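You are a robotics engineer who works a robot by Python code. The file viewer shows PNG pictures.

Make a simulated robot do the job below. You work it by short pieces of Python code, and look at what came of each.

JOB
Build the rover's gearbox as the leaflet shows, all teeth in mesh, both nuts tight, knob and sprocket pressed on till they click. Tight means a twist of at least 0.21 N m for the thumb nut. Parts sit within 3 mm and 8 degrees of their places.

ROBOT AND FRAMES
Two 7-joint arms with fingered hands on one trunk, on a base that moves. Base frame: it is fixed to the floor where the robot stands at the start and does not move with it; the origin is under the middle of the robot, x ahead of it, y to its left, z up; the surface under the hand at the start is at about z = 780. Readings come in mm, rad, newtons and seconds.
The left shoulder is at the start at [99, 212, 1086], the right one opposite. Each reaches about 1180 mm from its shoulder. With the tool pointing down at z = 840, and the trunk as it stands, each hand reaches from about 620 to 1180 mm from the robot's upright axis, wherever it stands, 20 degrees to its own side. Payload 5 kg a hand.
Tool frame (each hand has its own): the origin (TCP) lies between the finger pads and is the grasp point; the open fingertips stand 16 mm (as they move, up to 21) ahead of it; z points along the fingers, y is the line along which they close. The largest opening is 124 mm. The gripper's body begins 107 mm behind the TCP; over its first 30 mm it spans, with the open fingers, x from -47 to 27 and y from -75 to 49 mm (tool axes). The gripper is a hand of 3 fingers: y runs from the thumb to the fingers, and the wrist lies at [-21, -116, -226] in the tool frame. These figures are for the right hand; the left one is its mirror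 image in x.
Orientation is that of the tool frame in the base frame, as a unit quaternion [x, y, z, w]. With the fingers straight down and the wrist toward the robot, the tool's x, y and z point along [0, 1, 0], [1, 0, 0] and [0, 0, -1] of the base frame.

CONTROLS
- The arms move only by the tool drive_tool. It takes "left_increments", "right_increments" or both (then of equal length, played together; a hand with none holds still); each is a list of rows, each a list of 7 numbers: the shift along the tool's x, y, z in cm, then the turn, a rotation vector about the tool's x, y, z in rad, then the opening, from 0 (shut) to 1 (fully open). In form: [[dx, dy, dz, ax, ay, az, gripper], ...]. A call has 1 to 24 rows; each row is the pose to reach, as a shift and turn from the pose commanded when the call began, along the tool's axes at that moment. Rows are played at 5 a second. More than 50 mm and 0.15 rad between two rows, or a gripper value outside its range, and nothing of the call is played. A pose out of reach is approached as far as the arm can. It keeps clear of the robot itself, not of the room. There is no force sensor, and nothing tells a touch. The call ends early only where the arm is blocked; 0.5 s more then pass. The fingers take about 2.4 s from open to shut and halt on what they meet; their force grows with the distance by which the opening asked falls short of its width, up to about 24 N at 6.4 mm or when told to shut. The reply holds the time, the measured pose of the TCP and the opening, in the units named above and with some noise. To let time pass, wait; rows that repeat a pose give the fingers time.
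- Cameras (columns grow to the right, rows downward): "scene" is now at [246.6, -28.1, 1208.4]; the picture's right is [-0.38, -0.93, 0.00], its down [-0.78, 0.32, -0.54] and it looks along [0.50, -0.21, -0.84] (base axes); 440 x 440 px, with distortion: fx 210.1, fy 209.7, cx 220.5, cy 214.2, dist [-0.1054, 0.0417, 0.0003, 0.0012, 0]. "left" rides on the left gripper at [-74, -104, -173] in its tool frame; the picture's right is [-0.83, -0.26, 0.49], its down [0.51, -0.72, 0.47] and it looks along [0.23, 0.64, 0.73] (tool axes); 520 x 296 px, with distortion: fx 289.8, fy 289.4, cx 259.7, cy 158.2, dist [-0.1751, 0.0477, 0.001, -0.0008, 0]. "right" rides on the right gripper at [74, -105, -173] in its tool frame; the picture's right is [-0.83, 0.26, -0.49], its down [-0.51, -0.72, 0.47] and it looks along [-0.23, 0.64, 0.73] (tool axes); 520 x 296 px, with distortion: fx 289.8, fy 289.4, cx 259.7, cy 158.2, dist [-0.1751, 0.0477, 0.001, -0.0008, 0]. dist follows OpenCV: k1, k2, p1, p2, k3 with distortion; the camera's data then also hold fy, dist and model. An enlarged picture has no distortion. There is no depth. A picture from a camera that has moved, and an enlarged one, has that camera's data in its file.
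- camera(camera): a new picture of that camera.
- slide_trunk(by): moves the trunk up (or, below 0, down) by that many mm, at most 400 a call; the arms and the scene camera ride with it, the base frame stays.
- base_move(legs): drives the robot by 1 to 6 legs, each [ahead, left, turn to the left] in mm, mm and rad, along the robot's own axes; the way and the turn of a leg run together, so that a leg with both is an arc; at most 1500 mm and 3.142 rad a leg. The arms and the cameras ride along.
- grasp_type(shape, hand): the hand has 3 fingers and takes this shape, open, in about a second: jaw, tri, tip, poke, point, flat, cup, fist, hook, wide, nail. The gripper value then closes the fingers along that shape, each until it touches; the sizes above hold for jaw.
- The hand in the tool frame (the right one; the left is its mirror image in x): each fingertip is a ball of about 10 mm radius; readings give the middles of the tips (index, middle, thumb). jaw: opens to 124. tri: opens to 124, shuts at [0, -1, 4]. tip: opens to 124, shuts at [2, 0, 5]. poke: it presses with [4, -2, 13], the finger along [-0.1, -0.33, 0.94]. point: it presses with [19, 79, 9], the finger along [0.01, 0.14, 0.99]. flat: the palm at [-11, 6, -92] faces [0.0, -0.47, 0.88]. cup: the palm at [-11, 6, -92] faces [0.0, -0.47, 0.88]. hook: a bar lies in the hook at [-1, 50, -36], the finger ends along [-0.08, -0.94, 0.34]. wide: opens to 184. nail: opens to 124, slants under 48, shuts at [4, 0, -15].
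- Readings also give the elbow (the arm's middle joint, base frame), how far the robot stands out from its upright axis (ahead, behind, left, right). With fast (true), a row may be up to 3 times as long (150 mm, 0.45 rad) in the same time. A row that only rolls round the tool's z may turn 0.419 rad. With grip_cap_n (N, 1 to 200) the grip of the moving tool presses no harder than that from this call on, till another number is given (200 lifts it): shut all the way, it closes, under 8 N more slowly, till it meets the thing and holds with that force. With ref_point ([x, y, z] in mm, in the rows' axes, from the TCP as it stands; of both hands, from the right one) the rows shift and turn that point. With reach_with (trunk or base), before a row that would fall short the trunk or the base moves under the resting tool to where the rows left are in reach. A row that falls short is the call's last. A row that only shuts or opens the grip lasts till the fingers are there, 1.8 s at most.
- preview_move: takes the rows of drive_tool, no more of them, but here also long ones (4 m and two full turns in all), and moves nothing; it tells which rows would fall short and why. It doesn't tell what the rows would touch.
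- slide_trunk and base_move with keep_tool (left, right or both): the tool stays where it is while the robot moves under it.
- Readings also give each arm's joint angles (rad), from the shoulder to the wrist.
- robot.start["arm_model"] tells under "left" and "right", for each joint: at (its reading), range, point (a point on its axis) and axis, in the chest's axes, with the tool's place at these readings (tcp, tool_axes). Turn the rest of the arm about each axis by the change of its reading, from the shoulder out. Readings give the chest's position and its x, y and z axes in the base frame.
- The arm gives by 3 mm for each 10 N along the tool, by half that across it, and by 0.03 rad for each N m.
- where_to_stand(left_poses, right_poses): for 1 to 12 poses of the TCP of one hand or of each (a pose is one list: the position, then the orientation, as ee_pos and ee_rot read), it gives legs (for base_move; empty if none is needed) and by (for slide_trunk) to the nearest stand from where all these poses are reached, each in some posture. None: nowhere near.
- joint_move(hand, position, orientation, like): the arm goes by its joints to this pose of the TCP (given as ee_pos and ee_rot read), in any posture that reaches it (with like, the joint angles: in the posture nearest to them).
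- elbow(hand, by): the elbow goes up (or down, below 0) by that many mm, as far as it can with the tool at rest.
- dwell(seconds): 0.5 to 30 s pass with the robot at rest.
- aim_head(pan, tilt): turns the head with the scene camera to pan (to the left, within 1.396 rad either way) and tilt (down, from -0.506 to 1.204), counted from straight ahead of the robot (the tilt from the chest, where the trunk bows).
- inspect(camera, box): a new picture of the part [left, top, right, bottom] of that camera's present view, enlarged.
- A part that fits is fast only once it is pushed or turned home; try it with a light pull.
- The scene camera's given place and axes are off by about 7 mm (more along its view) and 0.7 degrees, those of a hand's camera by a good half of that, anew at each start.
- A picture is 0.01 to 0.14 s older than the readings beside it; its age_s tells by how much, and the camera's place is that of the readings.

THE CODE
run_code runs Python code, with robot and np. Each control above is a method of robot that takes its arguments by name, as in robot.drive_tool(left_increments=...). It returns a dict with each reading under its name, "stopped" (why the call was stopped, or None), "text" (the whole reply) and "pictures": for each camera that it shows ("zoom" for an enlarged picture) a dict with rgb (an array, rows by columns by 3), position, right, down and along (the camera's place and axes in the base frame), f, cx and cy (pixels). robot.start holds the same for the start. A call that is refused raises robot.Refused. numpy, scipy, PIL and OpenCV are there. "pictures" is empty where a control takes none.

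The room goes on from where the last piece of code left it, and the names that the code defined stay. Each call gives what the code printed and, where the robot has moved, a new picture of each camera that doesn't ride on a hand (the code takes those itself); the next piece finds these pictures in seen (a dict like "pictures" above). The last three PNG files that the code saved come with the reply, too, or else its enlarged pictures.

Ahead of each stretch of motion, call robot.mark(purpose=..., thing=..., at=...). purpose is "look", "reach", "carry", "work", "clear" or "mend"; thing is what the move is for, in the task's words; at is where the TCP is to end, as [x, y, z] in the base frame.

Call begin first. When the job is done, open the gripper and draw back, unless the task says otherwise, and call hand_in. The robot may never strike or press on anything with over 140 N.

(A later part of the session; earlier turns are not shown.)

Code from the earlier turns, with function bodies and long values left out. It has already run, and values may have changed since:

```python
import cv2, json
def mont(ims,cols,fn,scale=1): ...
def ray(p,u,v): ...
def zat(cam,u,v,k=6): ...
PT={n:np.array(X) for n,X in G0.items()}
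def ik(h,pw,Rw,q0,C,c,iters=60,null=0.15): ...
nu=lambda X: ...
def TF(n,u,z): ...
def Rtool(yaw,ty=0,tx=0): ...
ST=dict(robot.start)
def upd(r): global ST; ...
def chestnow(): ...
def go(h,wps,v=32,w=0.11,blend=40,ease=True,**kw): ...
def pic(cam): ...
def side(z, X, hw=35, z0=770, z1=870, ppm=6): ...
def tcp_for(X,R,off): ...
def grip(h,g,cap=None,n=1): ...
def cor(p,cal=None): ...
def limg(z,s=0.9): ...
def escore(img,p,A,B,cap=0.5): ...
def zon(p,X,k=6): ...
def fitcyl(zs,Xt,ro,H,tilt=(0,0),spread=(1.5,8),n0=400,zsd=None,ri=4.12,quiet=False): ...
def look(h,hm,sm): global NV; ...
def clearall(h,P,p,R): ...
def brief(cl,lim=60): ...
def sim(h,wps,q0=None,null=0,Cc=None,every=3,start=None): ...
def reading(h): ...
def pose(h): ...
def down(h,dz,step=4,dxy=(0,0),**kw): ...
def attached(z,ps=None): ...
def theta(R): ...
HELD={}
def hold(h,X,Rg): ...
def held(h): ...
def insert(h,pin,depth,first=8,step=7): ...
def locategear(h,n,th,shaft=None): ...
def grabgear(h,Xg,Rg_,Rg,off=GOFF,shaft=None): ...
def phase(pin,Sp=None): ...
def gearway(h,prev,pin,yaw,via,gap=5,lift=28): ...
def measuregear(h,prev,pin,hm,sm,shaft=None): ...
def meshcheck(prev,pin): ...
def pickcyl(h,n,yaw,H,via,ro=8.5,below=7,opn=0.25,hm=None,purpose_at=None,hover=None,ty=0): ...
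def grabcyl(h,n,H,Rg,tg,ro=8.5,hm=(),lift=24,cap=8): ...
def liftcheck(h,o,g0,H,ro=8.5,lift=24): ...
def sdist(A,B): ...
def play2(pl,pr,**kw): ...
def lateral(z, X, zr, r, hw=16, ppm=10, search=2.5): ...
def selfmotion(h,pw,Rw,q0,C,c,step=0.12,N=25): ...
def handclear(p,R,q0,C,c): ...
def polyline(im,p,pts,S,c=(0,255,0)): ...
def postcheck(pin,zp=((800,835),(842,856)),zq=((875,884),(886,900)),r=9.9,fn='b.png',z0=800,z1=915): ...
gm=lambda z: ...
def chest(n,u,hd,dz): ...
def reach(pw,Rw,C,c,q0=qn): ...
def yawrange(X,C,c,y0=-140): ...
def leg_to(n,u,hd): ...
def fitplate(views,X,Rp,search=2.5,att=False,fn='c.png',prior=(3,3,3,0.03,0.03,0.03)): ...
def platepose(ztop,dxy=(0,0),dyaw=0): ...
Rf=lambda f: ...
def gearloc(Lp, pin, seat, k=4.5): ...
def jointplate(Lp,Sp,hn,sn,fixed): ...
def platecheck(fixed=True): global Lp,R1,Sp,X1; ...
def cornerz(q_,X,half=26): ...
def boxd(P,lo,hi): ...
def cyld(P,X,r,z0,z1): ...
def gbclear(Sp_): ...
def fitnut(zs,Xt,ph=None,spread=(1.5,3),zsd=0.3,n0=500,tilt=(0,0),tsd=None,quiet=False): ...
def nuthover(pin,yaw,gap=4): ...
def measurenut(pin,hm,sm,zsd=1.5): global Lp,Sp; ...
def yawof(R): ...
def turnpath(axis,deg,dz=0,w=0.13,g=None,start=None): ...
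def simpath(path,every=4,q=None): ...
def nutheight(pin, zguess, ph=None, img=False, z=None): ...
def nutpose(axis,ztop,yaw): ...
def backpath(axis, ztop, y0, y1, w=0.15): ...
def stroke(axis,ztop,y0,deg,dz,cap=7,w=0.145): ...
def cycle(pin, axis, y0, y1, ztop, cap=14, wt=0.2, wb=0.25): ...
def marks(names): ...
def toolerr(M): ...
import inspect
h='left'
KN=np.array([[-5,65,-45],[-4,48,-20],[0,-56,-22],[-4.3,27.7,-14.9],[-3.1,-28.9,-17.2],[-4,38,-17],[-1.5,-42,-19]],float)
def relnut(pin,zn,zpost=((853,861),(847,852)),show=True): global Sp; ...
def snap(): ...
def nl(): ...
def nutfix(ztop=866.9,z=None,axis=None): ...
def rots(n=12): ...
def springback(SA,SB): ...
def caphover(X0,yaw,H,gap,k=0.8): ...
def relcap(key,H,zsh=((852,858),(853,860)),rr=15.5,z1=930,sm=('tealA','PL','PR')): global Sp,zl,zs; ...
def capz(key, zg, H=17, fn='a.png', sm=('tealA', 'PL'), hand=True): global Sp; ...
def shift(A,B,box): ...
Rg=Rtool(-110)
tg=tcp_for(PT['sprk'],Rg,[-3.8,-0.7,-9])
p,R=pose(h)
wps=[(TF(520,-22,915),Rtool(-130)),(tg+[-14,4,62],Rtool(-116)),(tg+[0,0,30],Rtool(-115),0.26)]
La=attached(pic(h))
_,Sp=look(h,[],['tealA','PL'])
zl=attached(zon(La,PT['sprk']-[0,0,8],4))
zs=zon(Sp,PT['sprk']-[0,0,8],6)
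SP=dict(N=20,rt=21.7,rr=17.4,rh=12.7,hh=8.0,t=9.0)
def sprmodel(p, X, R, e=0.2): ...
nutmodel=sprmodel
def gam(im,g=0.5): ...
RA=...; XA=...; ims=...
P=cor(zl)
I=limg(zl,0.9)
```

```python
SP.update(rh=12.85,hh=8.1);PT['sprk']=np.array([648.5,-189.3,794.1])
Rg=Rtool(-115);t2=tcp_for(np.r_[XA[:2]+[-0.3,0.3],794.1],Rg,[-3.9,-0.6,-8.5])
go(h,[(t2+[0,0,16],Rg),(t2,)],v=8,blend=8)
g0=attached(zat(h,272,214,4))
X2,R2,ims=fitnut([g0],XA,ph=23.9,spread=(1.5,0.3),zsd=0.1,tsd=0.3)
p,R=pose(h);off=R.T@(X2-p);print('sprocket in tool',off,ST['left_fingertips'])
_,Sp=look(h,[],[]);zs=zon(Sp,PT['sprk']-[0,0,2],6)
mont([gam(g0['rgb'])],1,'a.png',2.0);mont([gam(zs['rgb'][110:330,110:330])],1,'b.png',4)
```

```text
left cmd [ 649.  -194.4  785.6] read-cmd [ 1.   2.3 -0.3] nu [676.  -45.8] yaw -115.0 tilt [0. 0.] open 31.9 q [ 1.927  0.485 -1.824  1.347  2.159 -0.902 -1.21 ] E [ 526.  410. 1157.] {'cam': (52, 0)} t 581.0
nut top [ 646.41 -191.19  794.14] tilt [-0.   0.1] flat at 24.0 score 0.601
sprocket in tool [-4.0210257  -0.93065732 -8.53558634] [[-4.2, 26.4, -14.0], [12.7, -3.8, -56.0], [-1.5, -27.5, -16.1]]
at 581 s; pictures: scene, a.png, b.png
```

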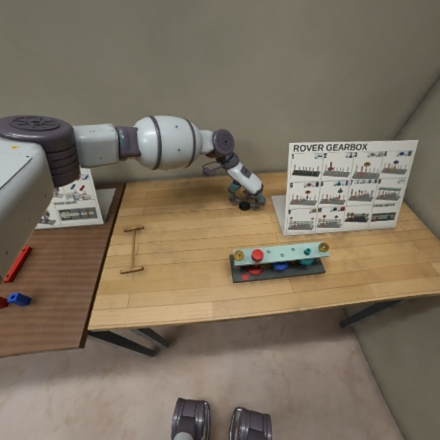

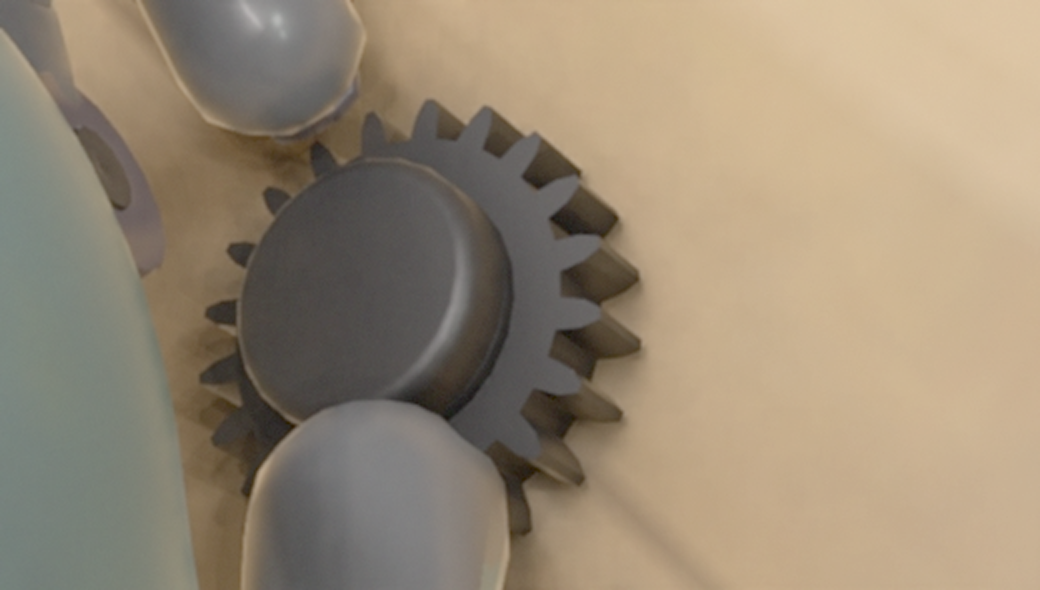

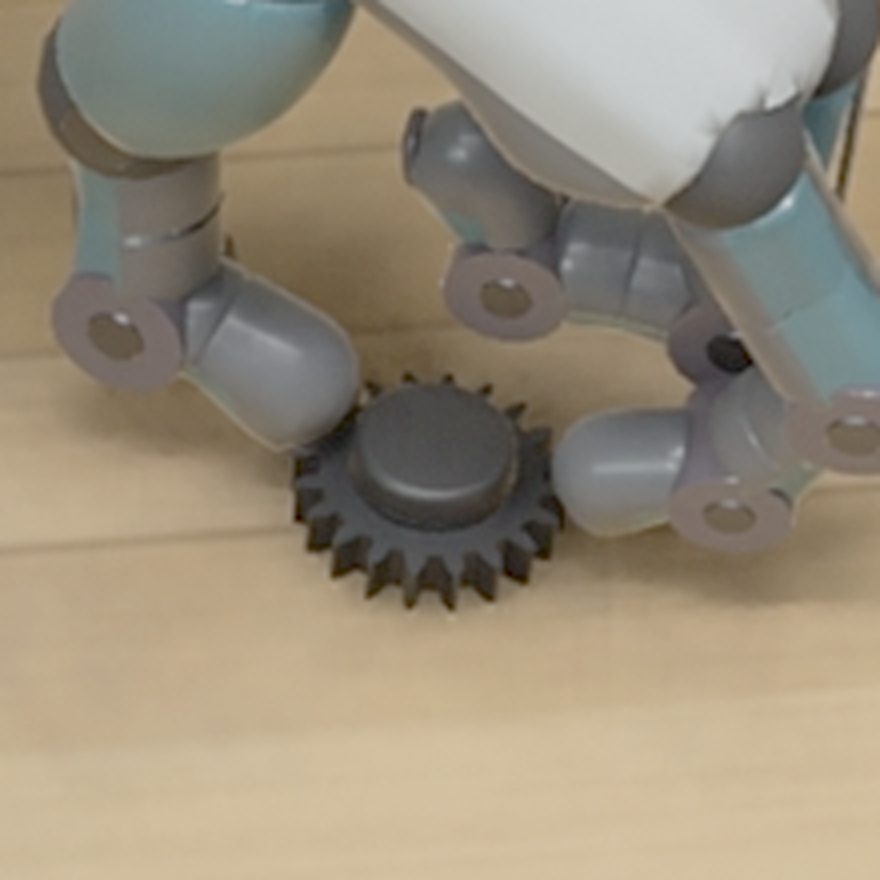

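```python
grip(h,0,cap=6,n=2)
g0=attached(zat(h,272,214,4));X2,R2,ims=fitnut([g0],X2,ph=24,spread=(1.5,2),zsd=0.3)
_,Sp=look(h,[],[]);zs0=zon(Sp,PT['sprk']-[0,0,2],6)
ok=12<ST['left_opening']<24 and np.degrees(np.hypot(*R2[:2,2]))<4
print(ok)
if ok:
    robot.mark(purpose='carry',thing='sprocket',at=[float(PT['tealA'][0]),float(PT['tealA'][1]),868.0])
    down(h,-24,8)
g1=attached(zat(h,272,214,4))
X3,R3,ims=fitnut([g1],X2+[0,0,24*ok],ph=24,spread=(1.5,4),zsd=0.8)
hold(h,X3,R3);p,R=pose(h);print('sprocket in tool',R.T@(X3-p))
_,Sp=look(h,[],[]);zs=zon(Sp,PT['sprk']+[0,0,24*ok-2],6)
mont([gam(g0['rgb']),gam(g1['rgb']),cv2.resize(ims[0],(296,296))],3,'a.png',1.1);mont([gam(z['rgb'][130:310,130:310]) for z in(zs0,zs)],2,'b.png',4)
```

```text
left open 20.0 [[-4.6, 19.4, -14.6], [12.6, -4.7, -66.4], [-2.5, -22.4, -17.0]] [649.7, -192.3, 786.1] t 582.4
nut top [ 646.01 -191.43  794.14] tilt [0.6 0.2] flat at 22.8 score 0.557
True
cmd [ 649.  -194.4  809.6] read-cmd [ 0.1  2.4 -0.6] open 18.4
nut top [ 646.22 -190.14  818.48] tilt [-1.8 -0.7] flat at 20.6 score 0.596
sprocket in tool [-4.81735599 -1.64744407 -8.88427368]
at 583 s; pictures: scene, a.png, b.png
```

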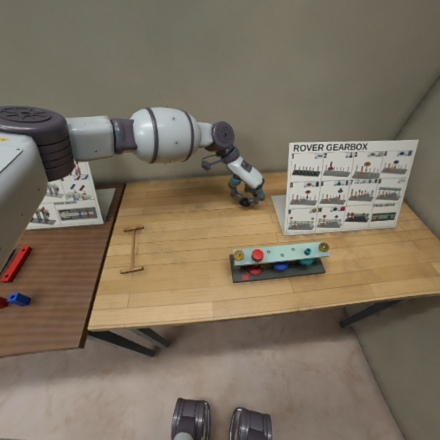

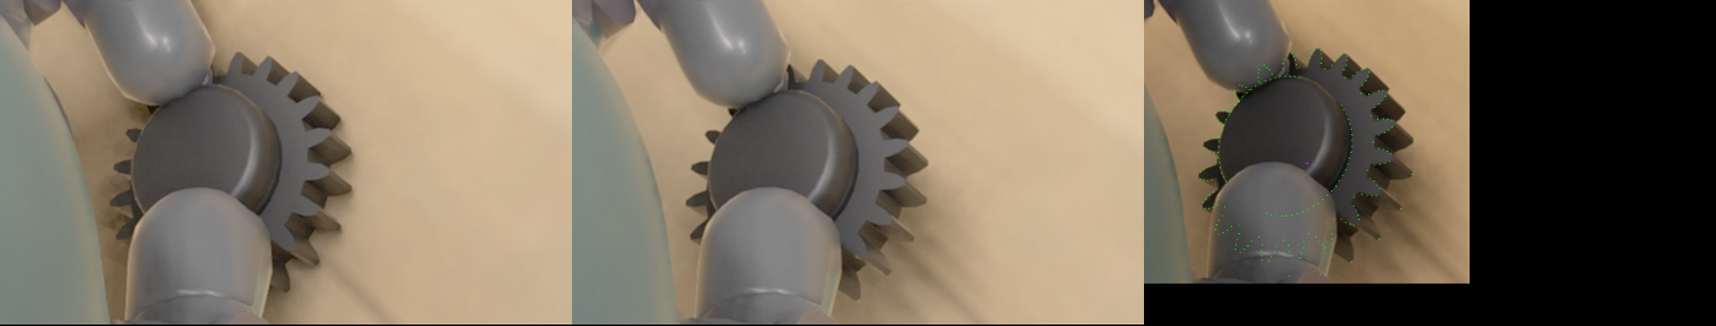

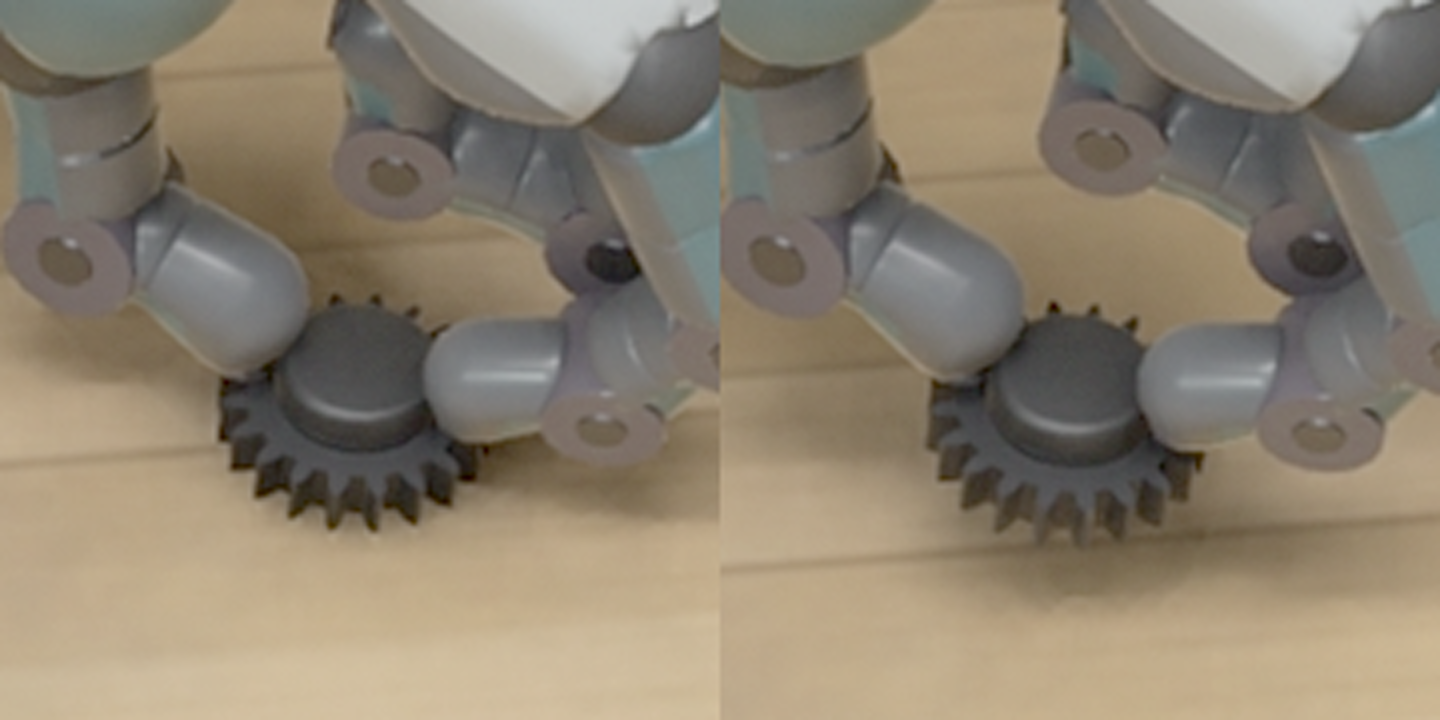

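```python
for i in range(2):
    r=upd(robot.camera(camera='left'));print(ST['left_opening'],ST['time_s'],ST['left_fingertips'])
    g2=attached(zat(h,272,214,4));X4,R4,ims=fitnut([g2],X3,ph=20.6,tilt=(-1.8,-0.7),spread=(1.0,2),zsd=1.5);print(pose(h)[1].T@(X4-pose(h)[0]))
print(shift(g1['rgb'],g2['rgb'],(200,60,330,200)))
hold(h,X4,R4)
C,c=chestnow()
for yaw in(-125,-140,-155,-170):
    ph_,Rh_=caphover(PT['tealA'],yaw,17,-12)
    q,e,m,P=ik(h,ph_,Rh_,ST[h+'_joint angles'],C,c,iters=80,null=0);K=np.c_[KN@Rh_.T+ph_,np.full(len(KN),11)]
    print(yaw,'err %.0f marg %.2f'%(e,m),q.round(2),brief(clearall(h,P,ph_,Rh_),70),'nutPR %.0f'%(cyld(K,PT['PR'],14,852,867)-11).min(),'post %.0f'%gbclear(K)['tPR'].min())
d=PT['tealA']-cor(Sp)['position'];print('scene azimuth',np.degrees(np.arctan2(d[1],d[0])))
```

```text
18.4 583.4 [[-5.3, 17.5, -14.0], [12.9, -2.6, -70.0], [-2.6, -21.0, -16.4]]
nut top [ 646.17 -190.08  818.63] tilt [-2.1 -0.8] flat at 20.7 score 0.599
[-4.89222861 -1.66329352 -9.02514264]
18.4 583.4 [[-5.3, 17.5, -14.0], [12.9, -2.6, -70.0], [-2.6, -21.0, -16.4]]
nut top [ 646.12 -190.08  818.61] tilt [-2.5 -0.8] flat at 20.8 score 0.596
[-4.93435829 -1.63568388 -9.01029308]
[0.2 0.2]
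-125 err 0 marg 0.65 [ 2.11  0.31 -1.91  1.81  2.01 -0.68 -0.75] {'cam': (57, 0)} nutPR 15 post 22
-140 err 0 marg 0.68 [ 2.04  0.28 -1.83  1.72  2.12 -0.89 -1.05] {'cam': (54, 0)} nutPR 22 post 29
-155 err 0 marg 0.62 [ 2.01  0.22 -1.79  1.63  2.18 -1.09 -1.3 ] {'cam': (40, 0)} nutPR 28 post 37
-170 err 0 marg 0.56 [ 1.99  0.16 -1.78  1.55  2.2  -1.27 -1.51] {'cam': (25, 0)} nutPR 35 post 43
scene azimuth -57.86742356573693
at 583 s; pictures: 1843_zoom.png, 1845_zoom.png
```

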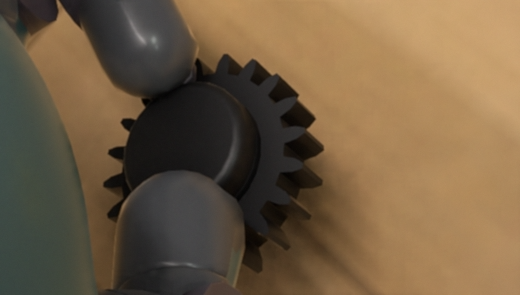

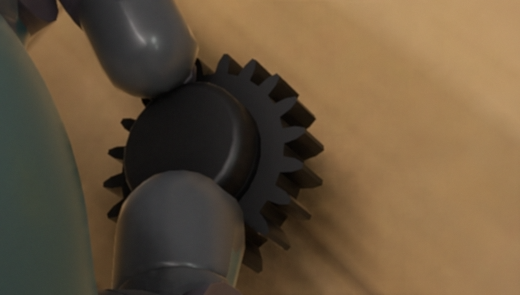

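```python
ph_,Rh_=caphover(PT['tealA']+[-0.5,-2.0,0],-155,17,27)
p,R=pose(h)
wps=[(p+[-12,4,40],R),(TF(540,-50,922),Rtool(-130)),(TF(450,-135,930),Rtool(-151)),(ph_+[1,3,20],Rh_),(ph_,Rh_)]
q=sim(h,wps,every=4)
go(h,wps,v=26,w=0.09,blend=30)
def relspr(key,H=17,zsh=((851,858),(851,858)),z1=930,sm=('PL',),shaft=True):
    global Sp,zl,zs
    La=attached(pic(h));_,Sp=look(h,[],list(sm));X,Rn_=held(h);Xh=np.r_[PT[key][:2],X[2]]
    zc=np.r_[PT[key][:2],(X[2]+850)/2];zl=attached(zon(La,zc,3.5));zs=zon(Sp,zc,6)
    X1,R1,ims=fitnut([attached(zat(h,272,214,4))],X,ph=np.degrees(theta(Rn_)),tilt=np.degrees(Rn_[:2,2]),spread=(1.0,2),zsd=0.3);hold(h,X1,R1)
    Xs,Rs,ims2=fitnut([zs],Xh,ph=np.degrees(theta(R1)),tilt=np.degrees(R1[:2,2]),tsd=0.5,spread=(2.5,0.3),zsd=0.2)
    a,rt,r_=lateral(zl,PT[key],zsh[0],7.4);b,rs,r2=lateral(zs,PT[key],zsh[1],7.4)
    f1=(X1-R1[:,2]*H-PT[key])@rt;f2=(Xs-R1[:,2]*H-PT[key])@rs
    print('hand: shaft',round(a,2),round(r_,2),'foot',f1.round(2),rt.round(2),'| scene: shaft',round(b,2),round(r2,2),'foot',f2.round(2),rs.round(2),'scene foot off',(Xs-R1[:,2]*H-PT[key]).round(2))
    d=np.linalg.solve(np.array([rt[:2],rs[:2]]),[f1-a,f2-b]);print('foot off',d.round(2),'read-cmd',(reading(h)[0]-pose(h)[0]).round(1),'in tool',HELD[h][0].round(2))
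    ims_=[gam(side(z,PT[key],hw=28,z0=835,z1=z1,ppm=10),0.7) for z in(zs,zl)]
    for im in ims_:
        for x in(0,7.5,-7.5,21.7,-21.7): im[::8,int(round((28+x)*10-.5))]=(0,255,0)
    mont(ims_,2,'b.png');mont(ims+ims2,2,'a.png',1.0);return d,X1,R1,Xs
d,X1,R1,Xs=relspr('tealA')
```

```text
0 [672. -45. 822.] err 0 marg 0.69 [ 1.98  0.5  -1.82  1.39  2.17 -0.92 -1.17] E [ 528.  416. 1180.] {'cam': (52, 0)}
4 [585. -48. 895.] err 0 marg 0.70 [ 2.09  0.56 -1.82  1.65  2.16 -0.96 -1.11] E [ 524.  441. 1225.] {'leaf': (48, 22), 'cam': (50, 0)}
8 [491. -96. 926.] err 0 marg 0.68 [ 2.11  0.45 -1.79  1.74  2.18 -1.05 -1.17] E [ 535.  390. 1239.] {'cam': (44, 0)}
12 [ 420. -177.  915.] err 0 marg 0.63 [ 2.07  0.23 -1.76  1.65  2.22 -1.12 -1.27] E [ 539.  287. 1219.] {'cam': (37, 0)}
13 [ 419. -178.  904.] err 0 marg 0.63 [ 2.06  0.23 -1.77  1.65  2.21 -1.11 -1.27] E [ 539.  284. 1213.] {'cam': (37, 0)}
min {'leaf': 39, 'leaf2': 224, 'wall': 74, 'side': 467, 'low': 181, 'cam': 37} margin 0.63 err 0.0
left cmd [ 369.5 -266.8  904.4] read-cmd [1.  1.2 0.7] nu [ 419.4 -178.3] yaw -155.0 tilt [-1.17  1.71] open 0.1 q [ 2.049  0.229 -1.768  1.646  2.211 -1.11  -1.272] E [ 539.  287. 1213.] {'cam': (38, 0)} t 587.1
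s108 delta [-0.03 -0.02  0.01  0.02 -0.03  0.  ] {'PL': 0.02} dropped []
nut top [ 372.74 -263.86  913.43] tilt [4.3 4.9] flat at 12.9 score 0.197
nut top [ 369.26 -260.25  913.5 ] tilt [4.3 4.9] flat at 7.8 score 0.109
hand: shaft -0.5 7.4 foot -4.48 [-0.69  0.72  0.  ] | scene: shaft -0.7 7.7 foot 3.48 [-0.85 -0.53  0.  ] scene foot off [-2.86 -1.99 27.12]
foot off [-0.92 -6.39] read-cmd [1.  1.2 0.7] in tool [-2.34 -3.53 -9.05]
at 587 s; pictures: scene, c.png, b.png, a.png
```

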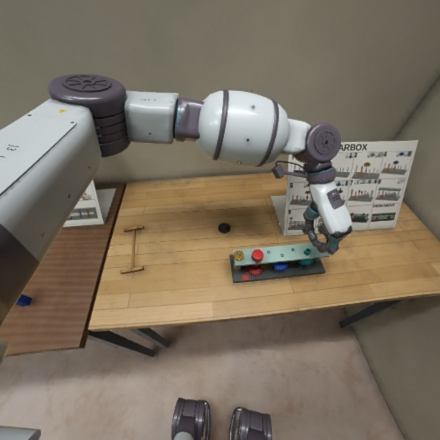

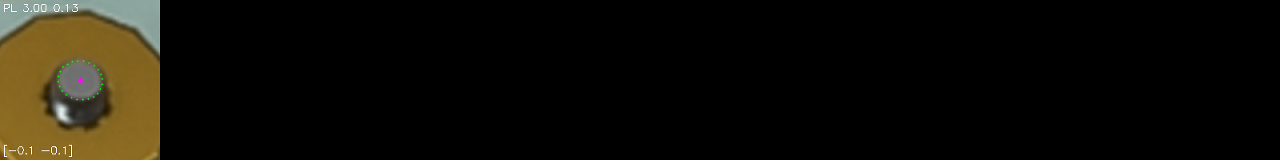

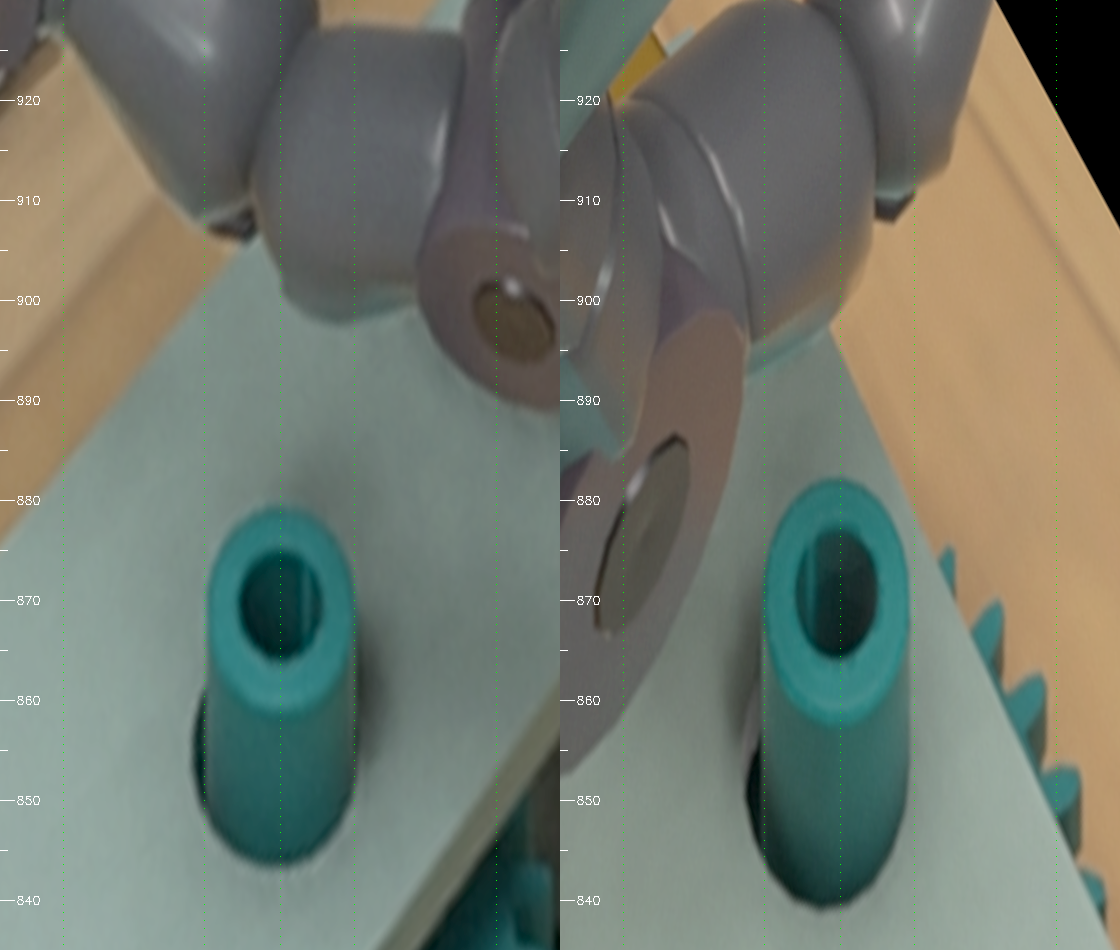

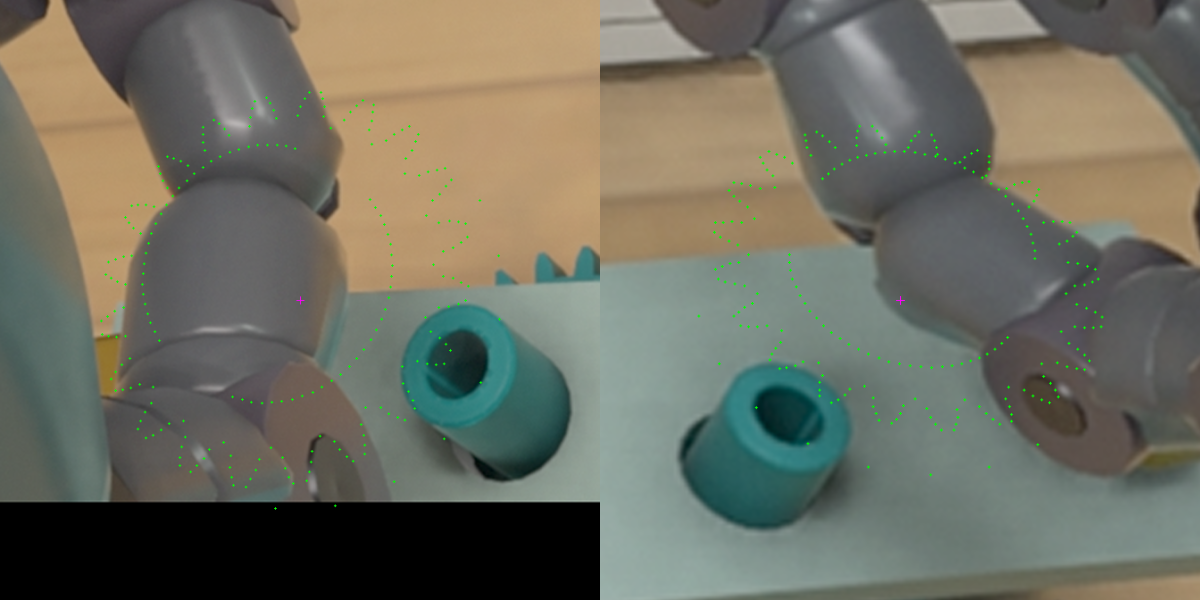

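```python
_,Sp=look(h,[],['tealA','PL'])
z=zat('scene',224,228,6);z['tag']=Sp['tag']
o,d=ray(cor(Sp),224,228);Xg=o+d*(785-o[2])/d[2];print(Xg,nu(Xg))
mont([gam(z['rgb'][130:310,130:310],0.45)],1,'a.png',5)
mont([zat('scene',270,245,3)['rgb']],1,'b.png',2.5)
```

```text
s109 delta [-0.04 -0.    0.03  0.01 -0.05  0.02] {'tealA': 0.04, 'PL': 0.02} dropped []
[574.7405855  -82.71286572 785.        ] [579.  47. 785.]
at 587 s; pictures: c.png, a.png, b.png
```

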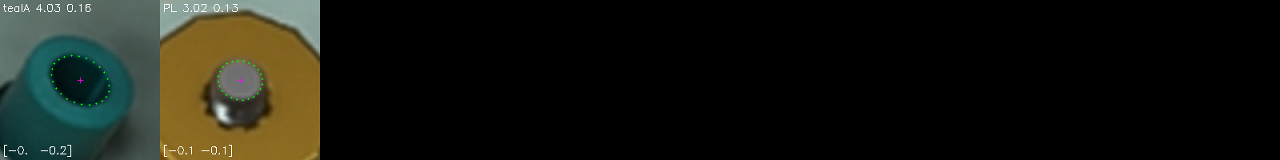

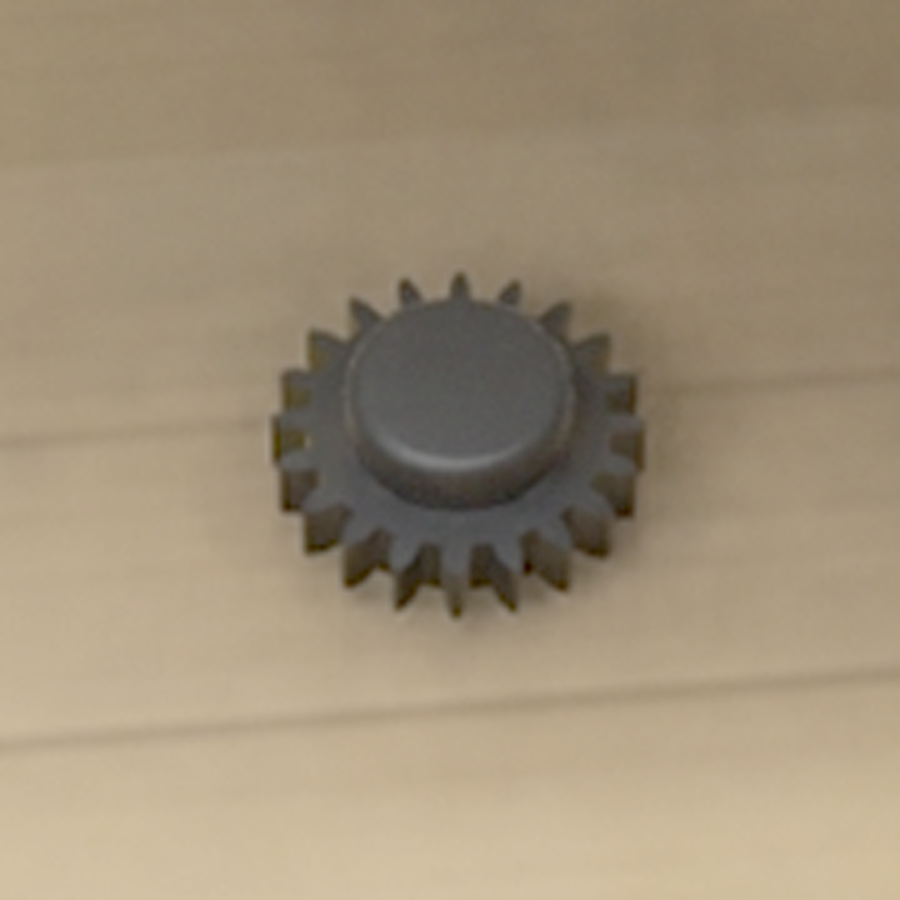

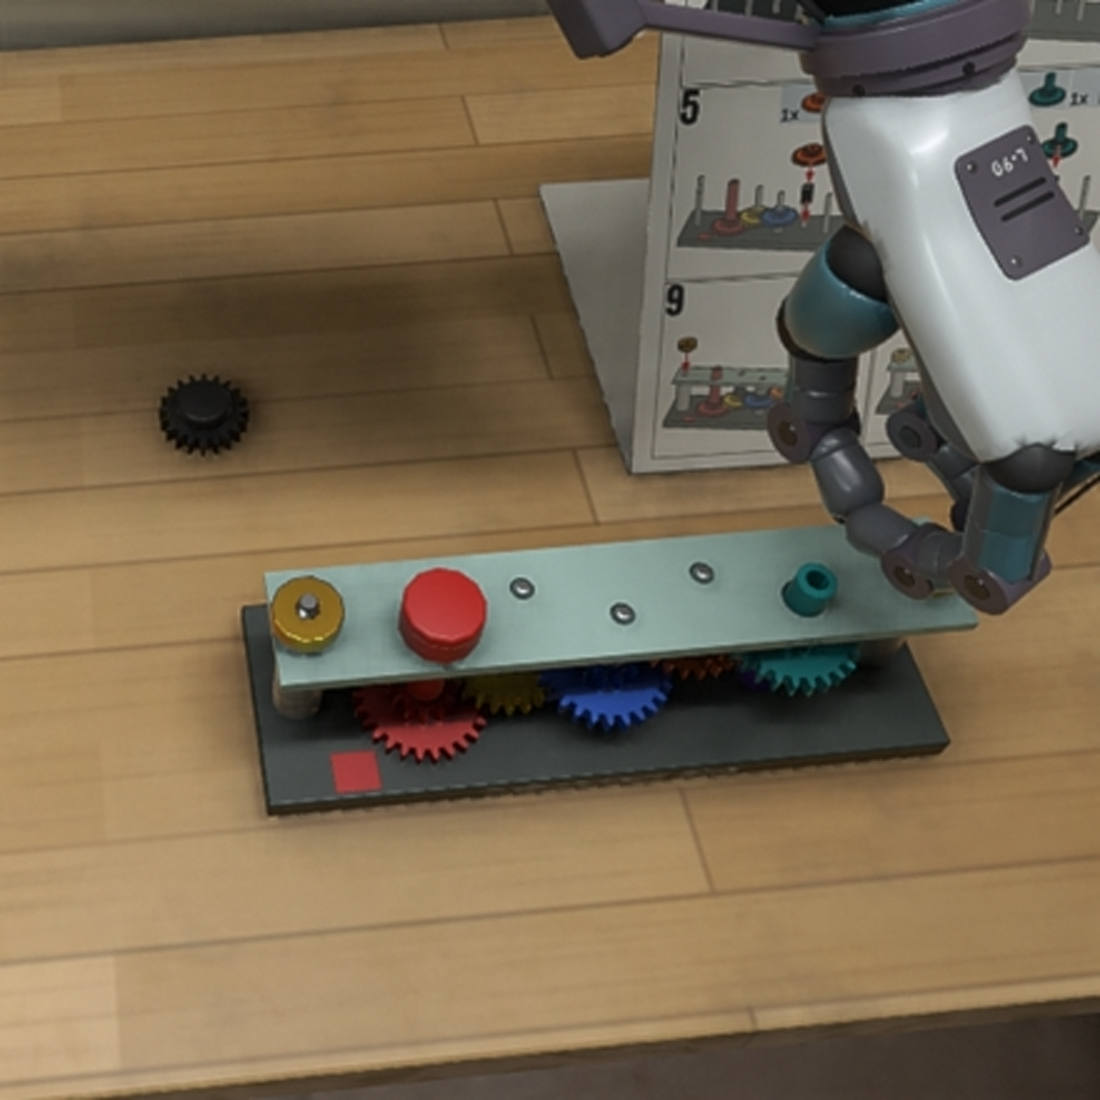

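```python
zs=zon(Sp,np.r_[Xg[:2],786],6)
X1,R1,im=fitnut([zs],np.r_[Xg[:2],794.1],spread=(5,0.3),zsd=0.1,tsd=0.3,n0=900);PT['sprk']=X1.copy()
th=np.degrees(theta(R1));print('teeth at',th%18)
def gapyaw(th,y0):
    # yaw nearest y0 at which the line between the two tips runs through opposite tooth gaps
    y=th+9+12.8+2.0;return y0+((y-y0+9)%18-9)
yw=gapyaw(th,-122);print(yw)
Rg=Rtool(yw);tg=tcp_for(X1+[-0.8,-2.0,0],Rg,[-3.6,-0.6,-18.1])
p,R=pose(h)
wps=[(TF(452,-120,925),Rtool(-150),0.1),(TF(545,20,895),Rtool(-128),0.33),(tg+[-3,0,56],Rg,0.375),(tg+[0,0,30],Rg,0.375)]
q=sim(h,wps,every=3)
robot.mark(purpose='mend',thing='sprocket',at=tg.tolist())
go(h,wps,v=28,w=0.11,blend=30,grip_cap_n=200)
La=attached(pic(h));zl=attached(zon(La,X1-[0,0,8],4))
XA,RA,im2=fitnut([zl],X1+[-0.8,-2,0],ph=th,spread=(3,0.3),zsd=0.1,tsd=0.3);print(np.degrees(theta(RA))%18,ST['left_fingertips'])
mont(im+im2,2,'a.png')
```

```text
nut top [577.08 -84.39 794.09] tilt [ 0. -0.] flat at 16.8 score 0.368
teeth at 16.809665330151567
-121.39033466984841
0 [ 425. -168.  908.] err 0 marg 0.65 [ 2.06  0.25 -1.77  1.66  2.21 -1.11 -1.27] E [ 539.  297. 1218.] {'cam': (38, 0)}
3 [469. -95. 920.] err 0 marg 0.68 [ 2.1   0.43 -1.79  1.77  2.18 -1.06 -1.21] E [ 536.  384. 1236.] {'cam': (43, 0)}
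6 [516. -23. 904.] err 0 marg 0.70 [ 2.1   0.6  -1.83  1.81  2.15 -1.   -1.17] E [ 518.  464. 1233.] {'cam': (47, 0)}
9 [563.  30. 864.] err 0 marg 0.70 [ 2.06  0.71 -1.86  1.78  2.12 -0.93 -1.16] E [ 500.  512. 1215.] {'cam': (51, 0)}
12 [584.  41. 806.] err 0 marg 0.68 [ 1.99  0.7  -1.88  1.7   2.1  -0.88 -1.2 ] E [ 499.  511. 1186.] {'cam': (54, 0)}
min {'leaf': 109, 'leaf2': 197, 'wall': 152, 'side': 477, 'low': 165, 'cam': 38} margin 0.65 err 0.0
left cmd [578.4 -89.3 806. ] read-cmd [-0.   2.1 -0.8] nu [583.9  41. ] yaw -121.4 tilt [0. 0.] open 47.0 q [ 1.979  0.709 -1.876  1.703  2.096 -0.88  -1.201] E [ 498.  513. 1183.] {'cam': (53, 0)} t 590.3
nut top [574.95 -87.08 794.11] tilt [0. 0.] flat at 16.9 score 0.608
16.91227200363677 [[-3.3, 33.2, -14.3], [12.0, -4.0, -57.1], [-1.8, -33.9, -16.0]]
at 590 s; pictures: scene, a.png
```

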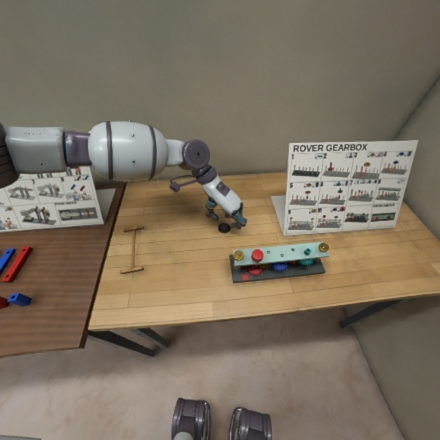

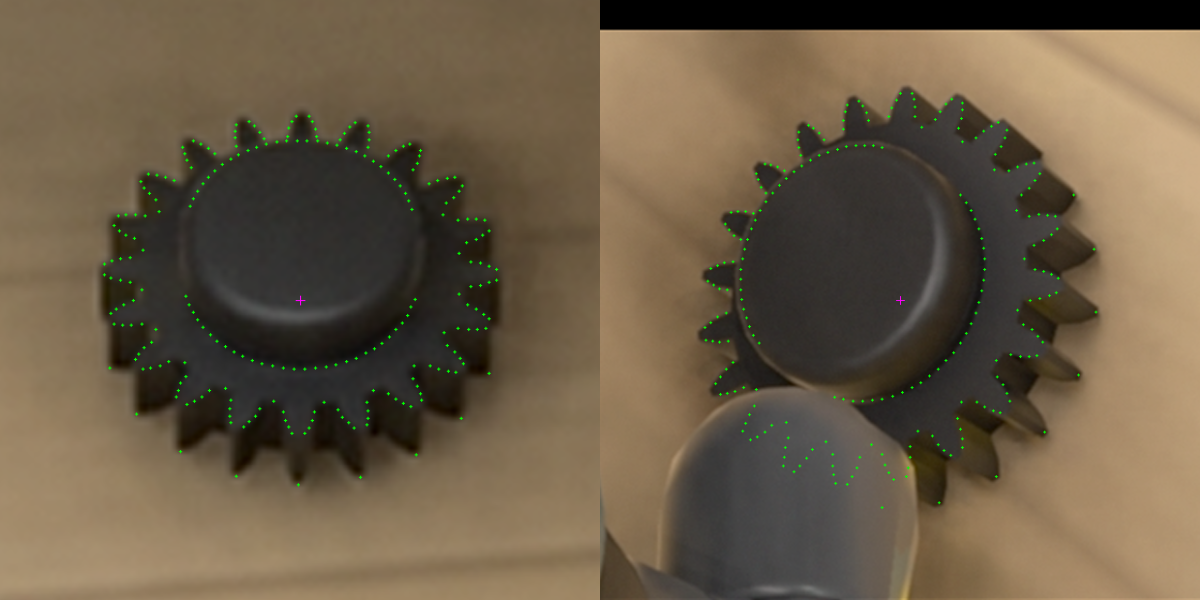

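```python
t2=tcp_for(np.r_[XA[:2]+[-0.3,0.3],794.1],Rg,[-3.6,-0.6,-18.0])
go(h,[(t2+[0,0,19],Rg),(t2,)],v=8,blend=8)
g0=attached(zat(h,268,208,3.5))
X2,R2,ims=fitnut([g0],XA,ph=16.9,spread=(1.5,0.3),zsd=0.1,tsd=0.3)
p,R=pose(h);off=R.T@(X2-p);print('sprocket in tool',off,ST['left_fingertips'])
_,Sp=look(h,[],[]);zs=zon(Sp,PT['sprk']-[0,0,6],6)
mont([gam(g0['rgb'])],1,'a.png',2.0);mont([gam(zs['rgb'][110:330,110:330])],1,'b.png',4)
```

```text
left cmd [576.8 -89.7 776.1] read-cmd [0.1 1.1 0.1] nu [582.4  40.3] yaw -121.4 tilt [0. 0.] open 45.1 q [ 1.941  0.693 -1.887  1.677  2.084 -0.852 -1.225] E [ 498.  506. 1169.] {'cam': (55, 0)} t 592.0
nut top [574.8  -86.13 794.11] tilt [0. 0.] flat at 16.7 score 0.559
sprocket in tool [ -3.94584176  -1.17209946 -18.01441633] [[-3.1, 31.9, -14.2], [12.0, -4.0, -57.1], [-1.8, -33.9, -16.0]]
at 592 s; pictures: scene, a.png, b.png
```

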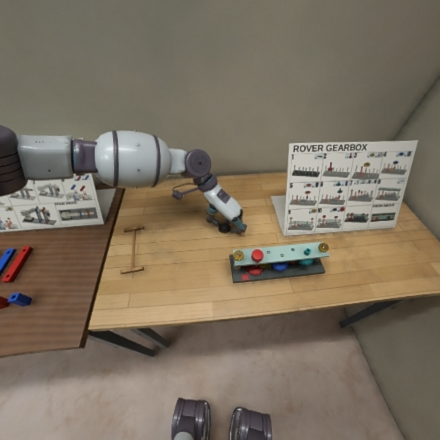

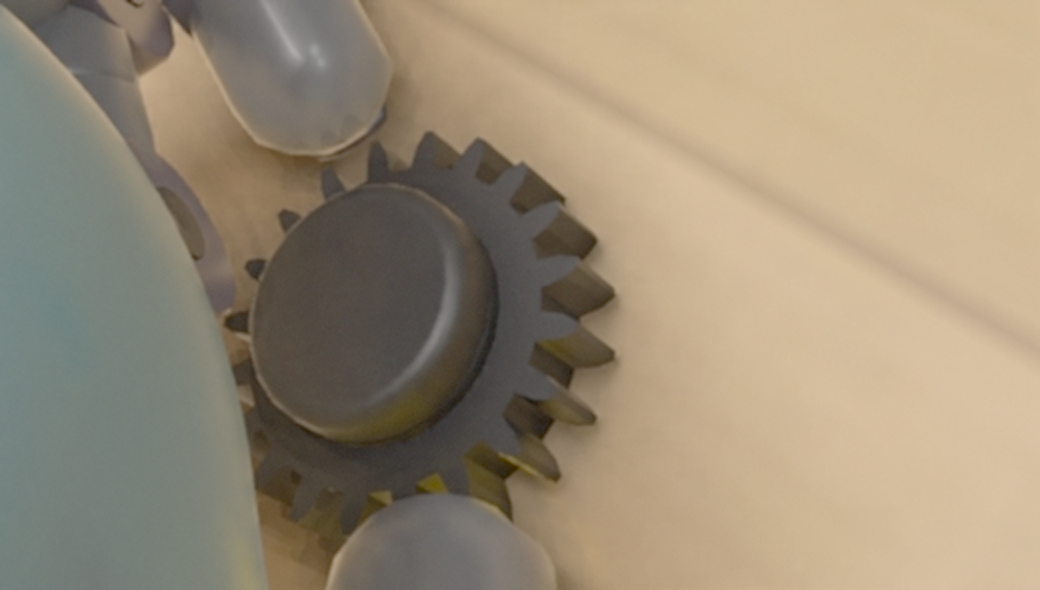

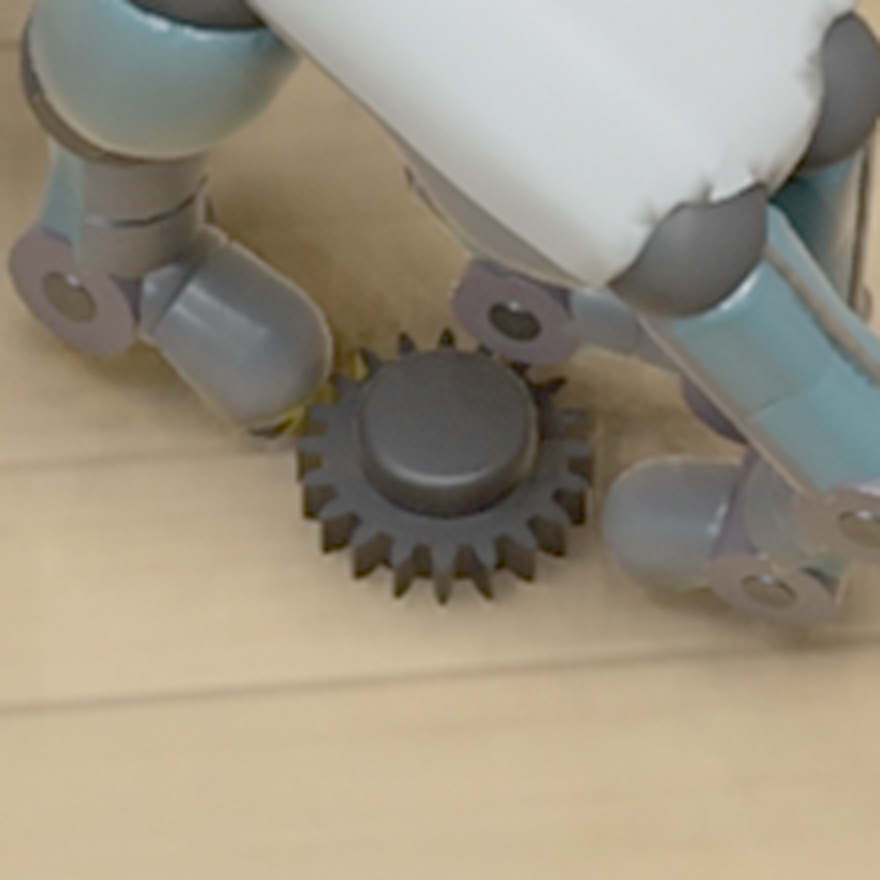

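```python
def state(tag):
    g=attached(zat(h,268,208,3.5));print(tag,'t',ST['time_s'],'open',ST['left_opening'],ST['left_fingertips'][0],ST['left_fingertips'][2]);return g
grip(h,0,cap=5,n=2);ga=state('shut')
down(h,-8,8);gb=state('lifted')
upd(robot.dwell(seconds=1.5));gc=state('held')
for g in(gb,gc): print([shift(ga['rgb'],g['rgb'],b).tolist() for b in((130,95,190,140),(190,120,260,200))],[shift(gb['rgb'],g['rgb'],b).tolist() for b in((130,95,190,140),(190,120,260,200))])
for g,dz in((ga,0),(gb,8),(gc,8)):
    X3,R3,ims=fitnut([g],X2+[0,0,dz],ph=16.7,spread=(1.5,3),zsd=1.0)
_,Sp=look(h,[],[]);zs=zon(Sp,PT['sprk']+[0,0,2],6)
mont([gam(g['rgb']) for g in(ga,gb,gc)],3,'a.png',1.1);mont([gam(zs['rgb'][130:310,130:310])],1,'b.png',4)
```

```text
left open 37.9 [[-4.4, 28.7, -14.6], [11.8, -5.1, -66.4], [-3.4, -29.4, -16.5]] [576.8, -88.5, 776.2] t 593.4
shut t 593.4 open 37.9 [-4.4, 28.7, -14.6] [-3.4, -29.4, -16.5]
cmd [576.8 -89.7 784.1] read-cmd [0.6 2.8 0. ] open 37.4
lifted t 594.1 open 37.4 [-4.4, 28.7, -14.6] [-3.4, -29.4, -16.5]
held t 595.6 open 37.4 [-4.4, 28.7, -14.6] [-3.4, -29.4, -16.5]
[[1.1, 1.2], [0.4, -0.6]] [[-0.1, -0.1], [0.2, -0.4]]
[[0.9, 1.2], [0.4, -0.6]] [[-0.1, -0.2], [-0.3, 0.6]]
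nut top [573.5  -86.77 794.68] tilt [ 0.5 -0. ] flat at 16.7 score 0.508
nut top [573.31 -87.19 802.06] tilt [-0.1 -0.7] flat at 17.1 score 0.536
nut top [573.42 -86.83 802.59] tilt [ 0.3 -1. ] flat at 16.9 score 0.533
at 596 s; pictures: scene, a.png, b.png
```

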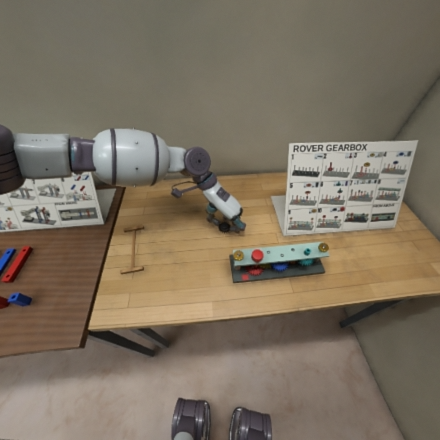

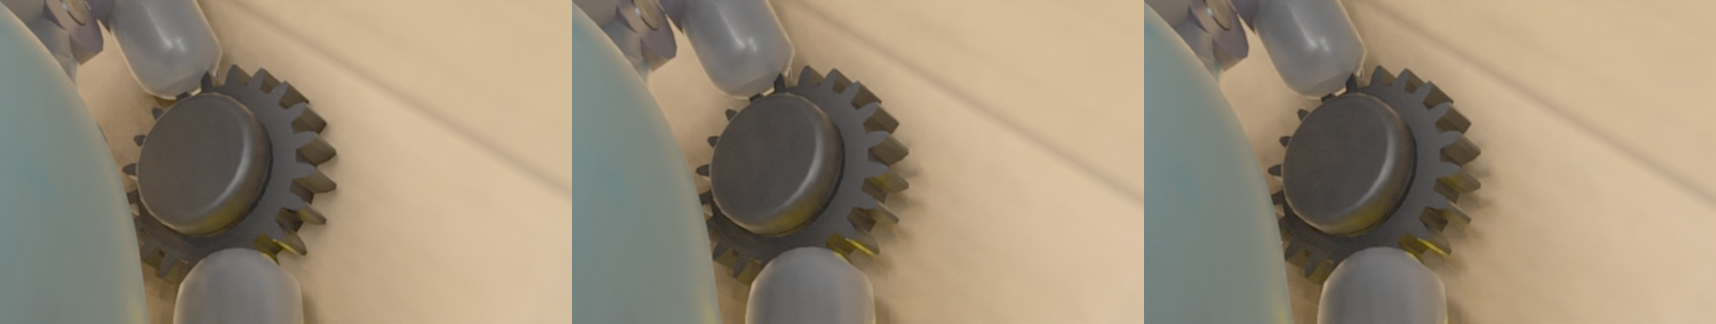

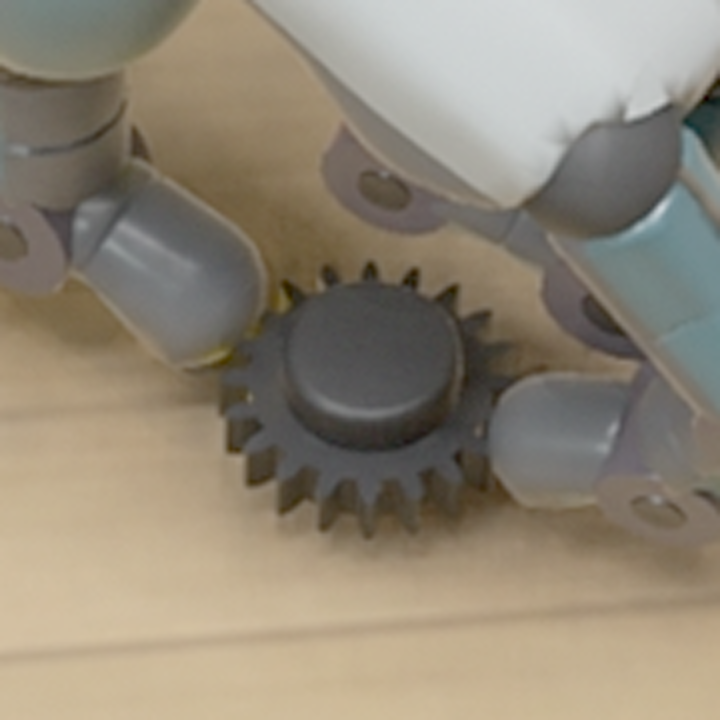

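```python
hold(h,X3,R3)
robot.mark(purpose='carry',thing='sprocket',at=[float(PT['tealA'][0]),float(PT['tealA'][1]),857.0])
p,R=pose(h)
go(h,[(p+[0,0,32],R)],v=9);gd=state('higher')
s_=shift(gc['rgb'],gd['rgb'],(150,100,235,190));print(s_)
if np.abs(s_).max()<1.2 and ST['left_opening']>36.5:
    ph_,Rh_=caphover(PT['tealA']+[-0.5,-1.5,0],-155,17,27)
    p,R=pose(h)
    wps=[(p+[-4,0,50],R),(TF(505,-45,915),Rtool(-135)),(TF(440,-145,918),Rtool(-152)),(ph_+[0,1,16],Rh_),(ph_,Rh_)]
    q=sim(h,wps,every=5)
    go(h,wps,v=20,w=0.07,blend=40);ge=state('hover');print(shift(gc['rgb'],ge['rgb'],(150,100,235,190)))
    if ST['left_opening']>30: d,X1,R1,Xs=relspr('tealA')
```

```text
left cmd [576.8 -89.7 816.1] read-cmd [-1.1  2.  -1.5] nu [582.4  40.3] yaw -121.4 tilt [0. 0.] open 37.3 q [ 2.     0.712 -1.887  1.719  2.103 -0.878 -1.192] E [ 498.  515. 1194.] {'cam': (54, 0)} t 597.2
higher t 597.2 open 37.3 [-4.4, 28.7, -14.6] [-3.4, -29.4, -16.5]
[-0.6  1.2]
at 597 s; pictures: scene, 1883_zoom.png
```

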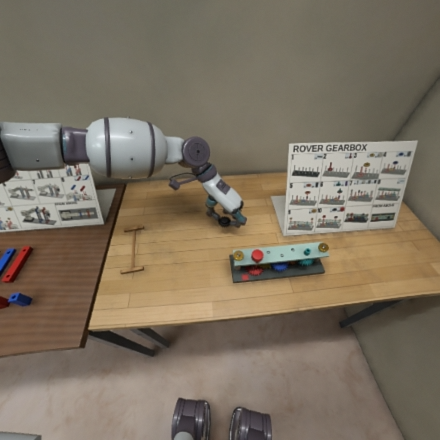

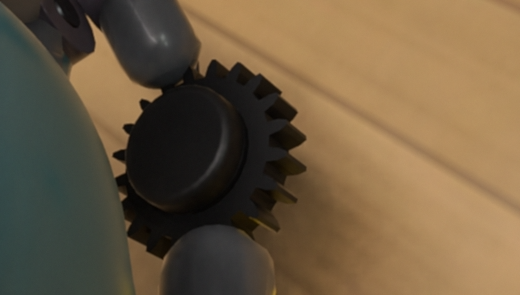

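```python
def edgeimg(g):
    I=np.log(cv2.GaussianBlur(g['rgb'].astype(np.float32),(0,0),1.0)+8);gx=cv2.Sobel(I,cv2.CV_32F,1,0);gy=cv2.Sobel(I,cv2.CV_32F,0,1);return np.sqrt(np.sqrt((gx**2+gy**2).sum(2)))
BOX=dict(teethR=(255,90,312,205),teethL=(112,95,160,165),index=(105,20,200,85),thumb=(160,222,275,280))
for nm,g in(('shut',ga),('lift',gb),('held',gc),('higher',gd)):
    print(nm,{k:shift(edgeimg(gc),edgeimg(g),b).tolist() for k,b in BOX.items()})
E=np.dstack([edgeimg(gc),edgeimg(gd),edgeimg(gd)]);mont([np.clip(E*150,0,255).astype(np.uint8)[20:295,80:360]],1,'a.png',3.5)
```

```text
shut {'teethR': [-0.2, 0.4], 'teethL': [-1.3, -0.8], 'index': [-0.6, -0.7], 'thumb': [-0.2, 1.2]}
lift {'teethR': [-0.1, -0.1], 'teethL': [0.1, -0.1], 'index': [-0.1, -0.2], 'thumb': [0.1, 0.1]}
held {'teethR': [-0.1, -0.1], 'teethL': [0.1, -0.1], 'index': [-0.1, -0.1], 'thumb': [-0.1, 0.1]}
higher {'teethR': [-0.3, -0.2], 'teethL': [0.3, 0.3], 'index': [-0.6, -0.1], 'thumb': [-0.2, -0.2]}
at 597 s; pictures: a.png
```

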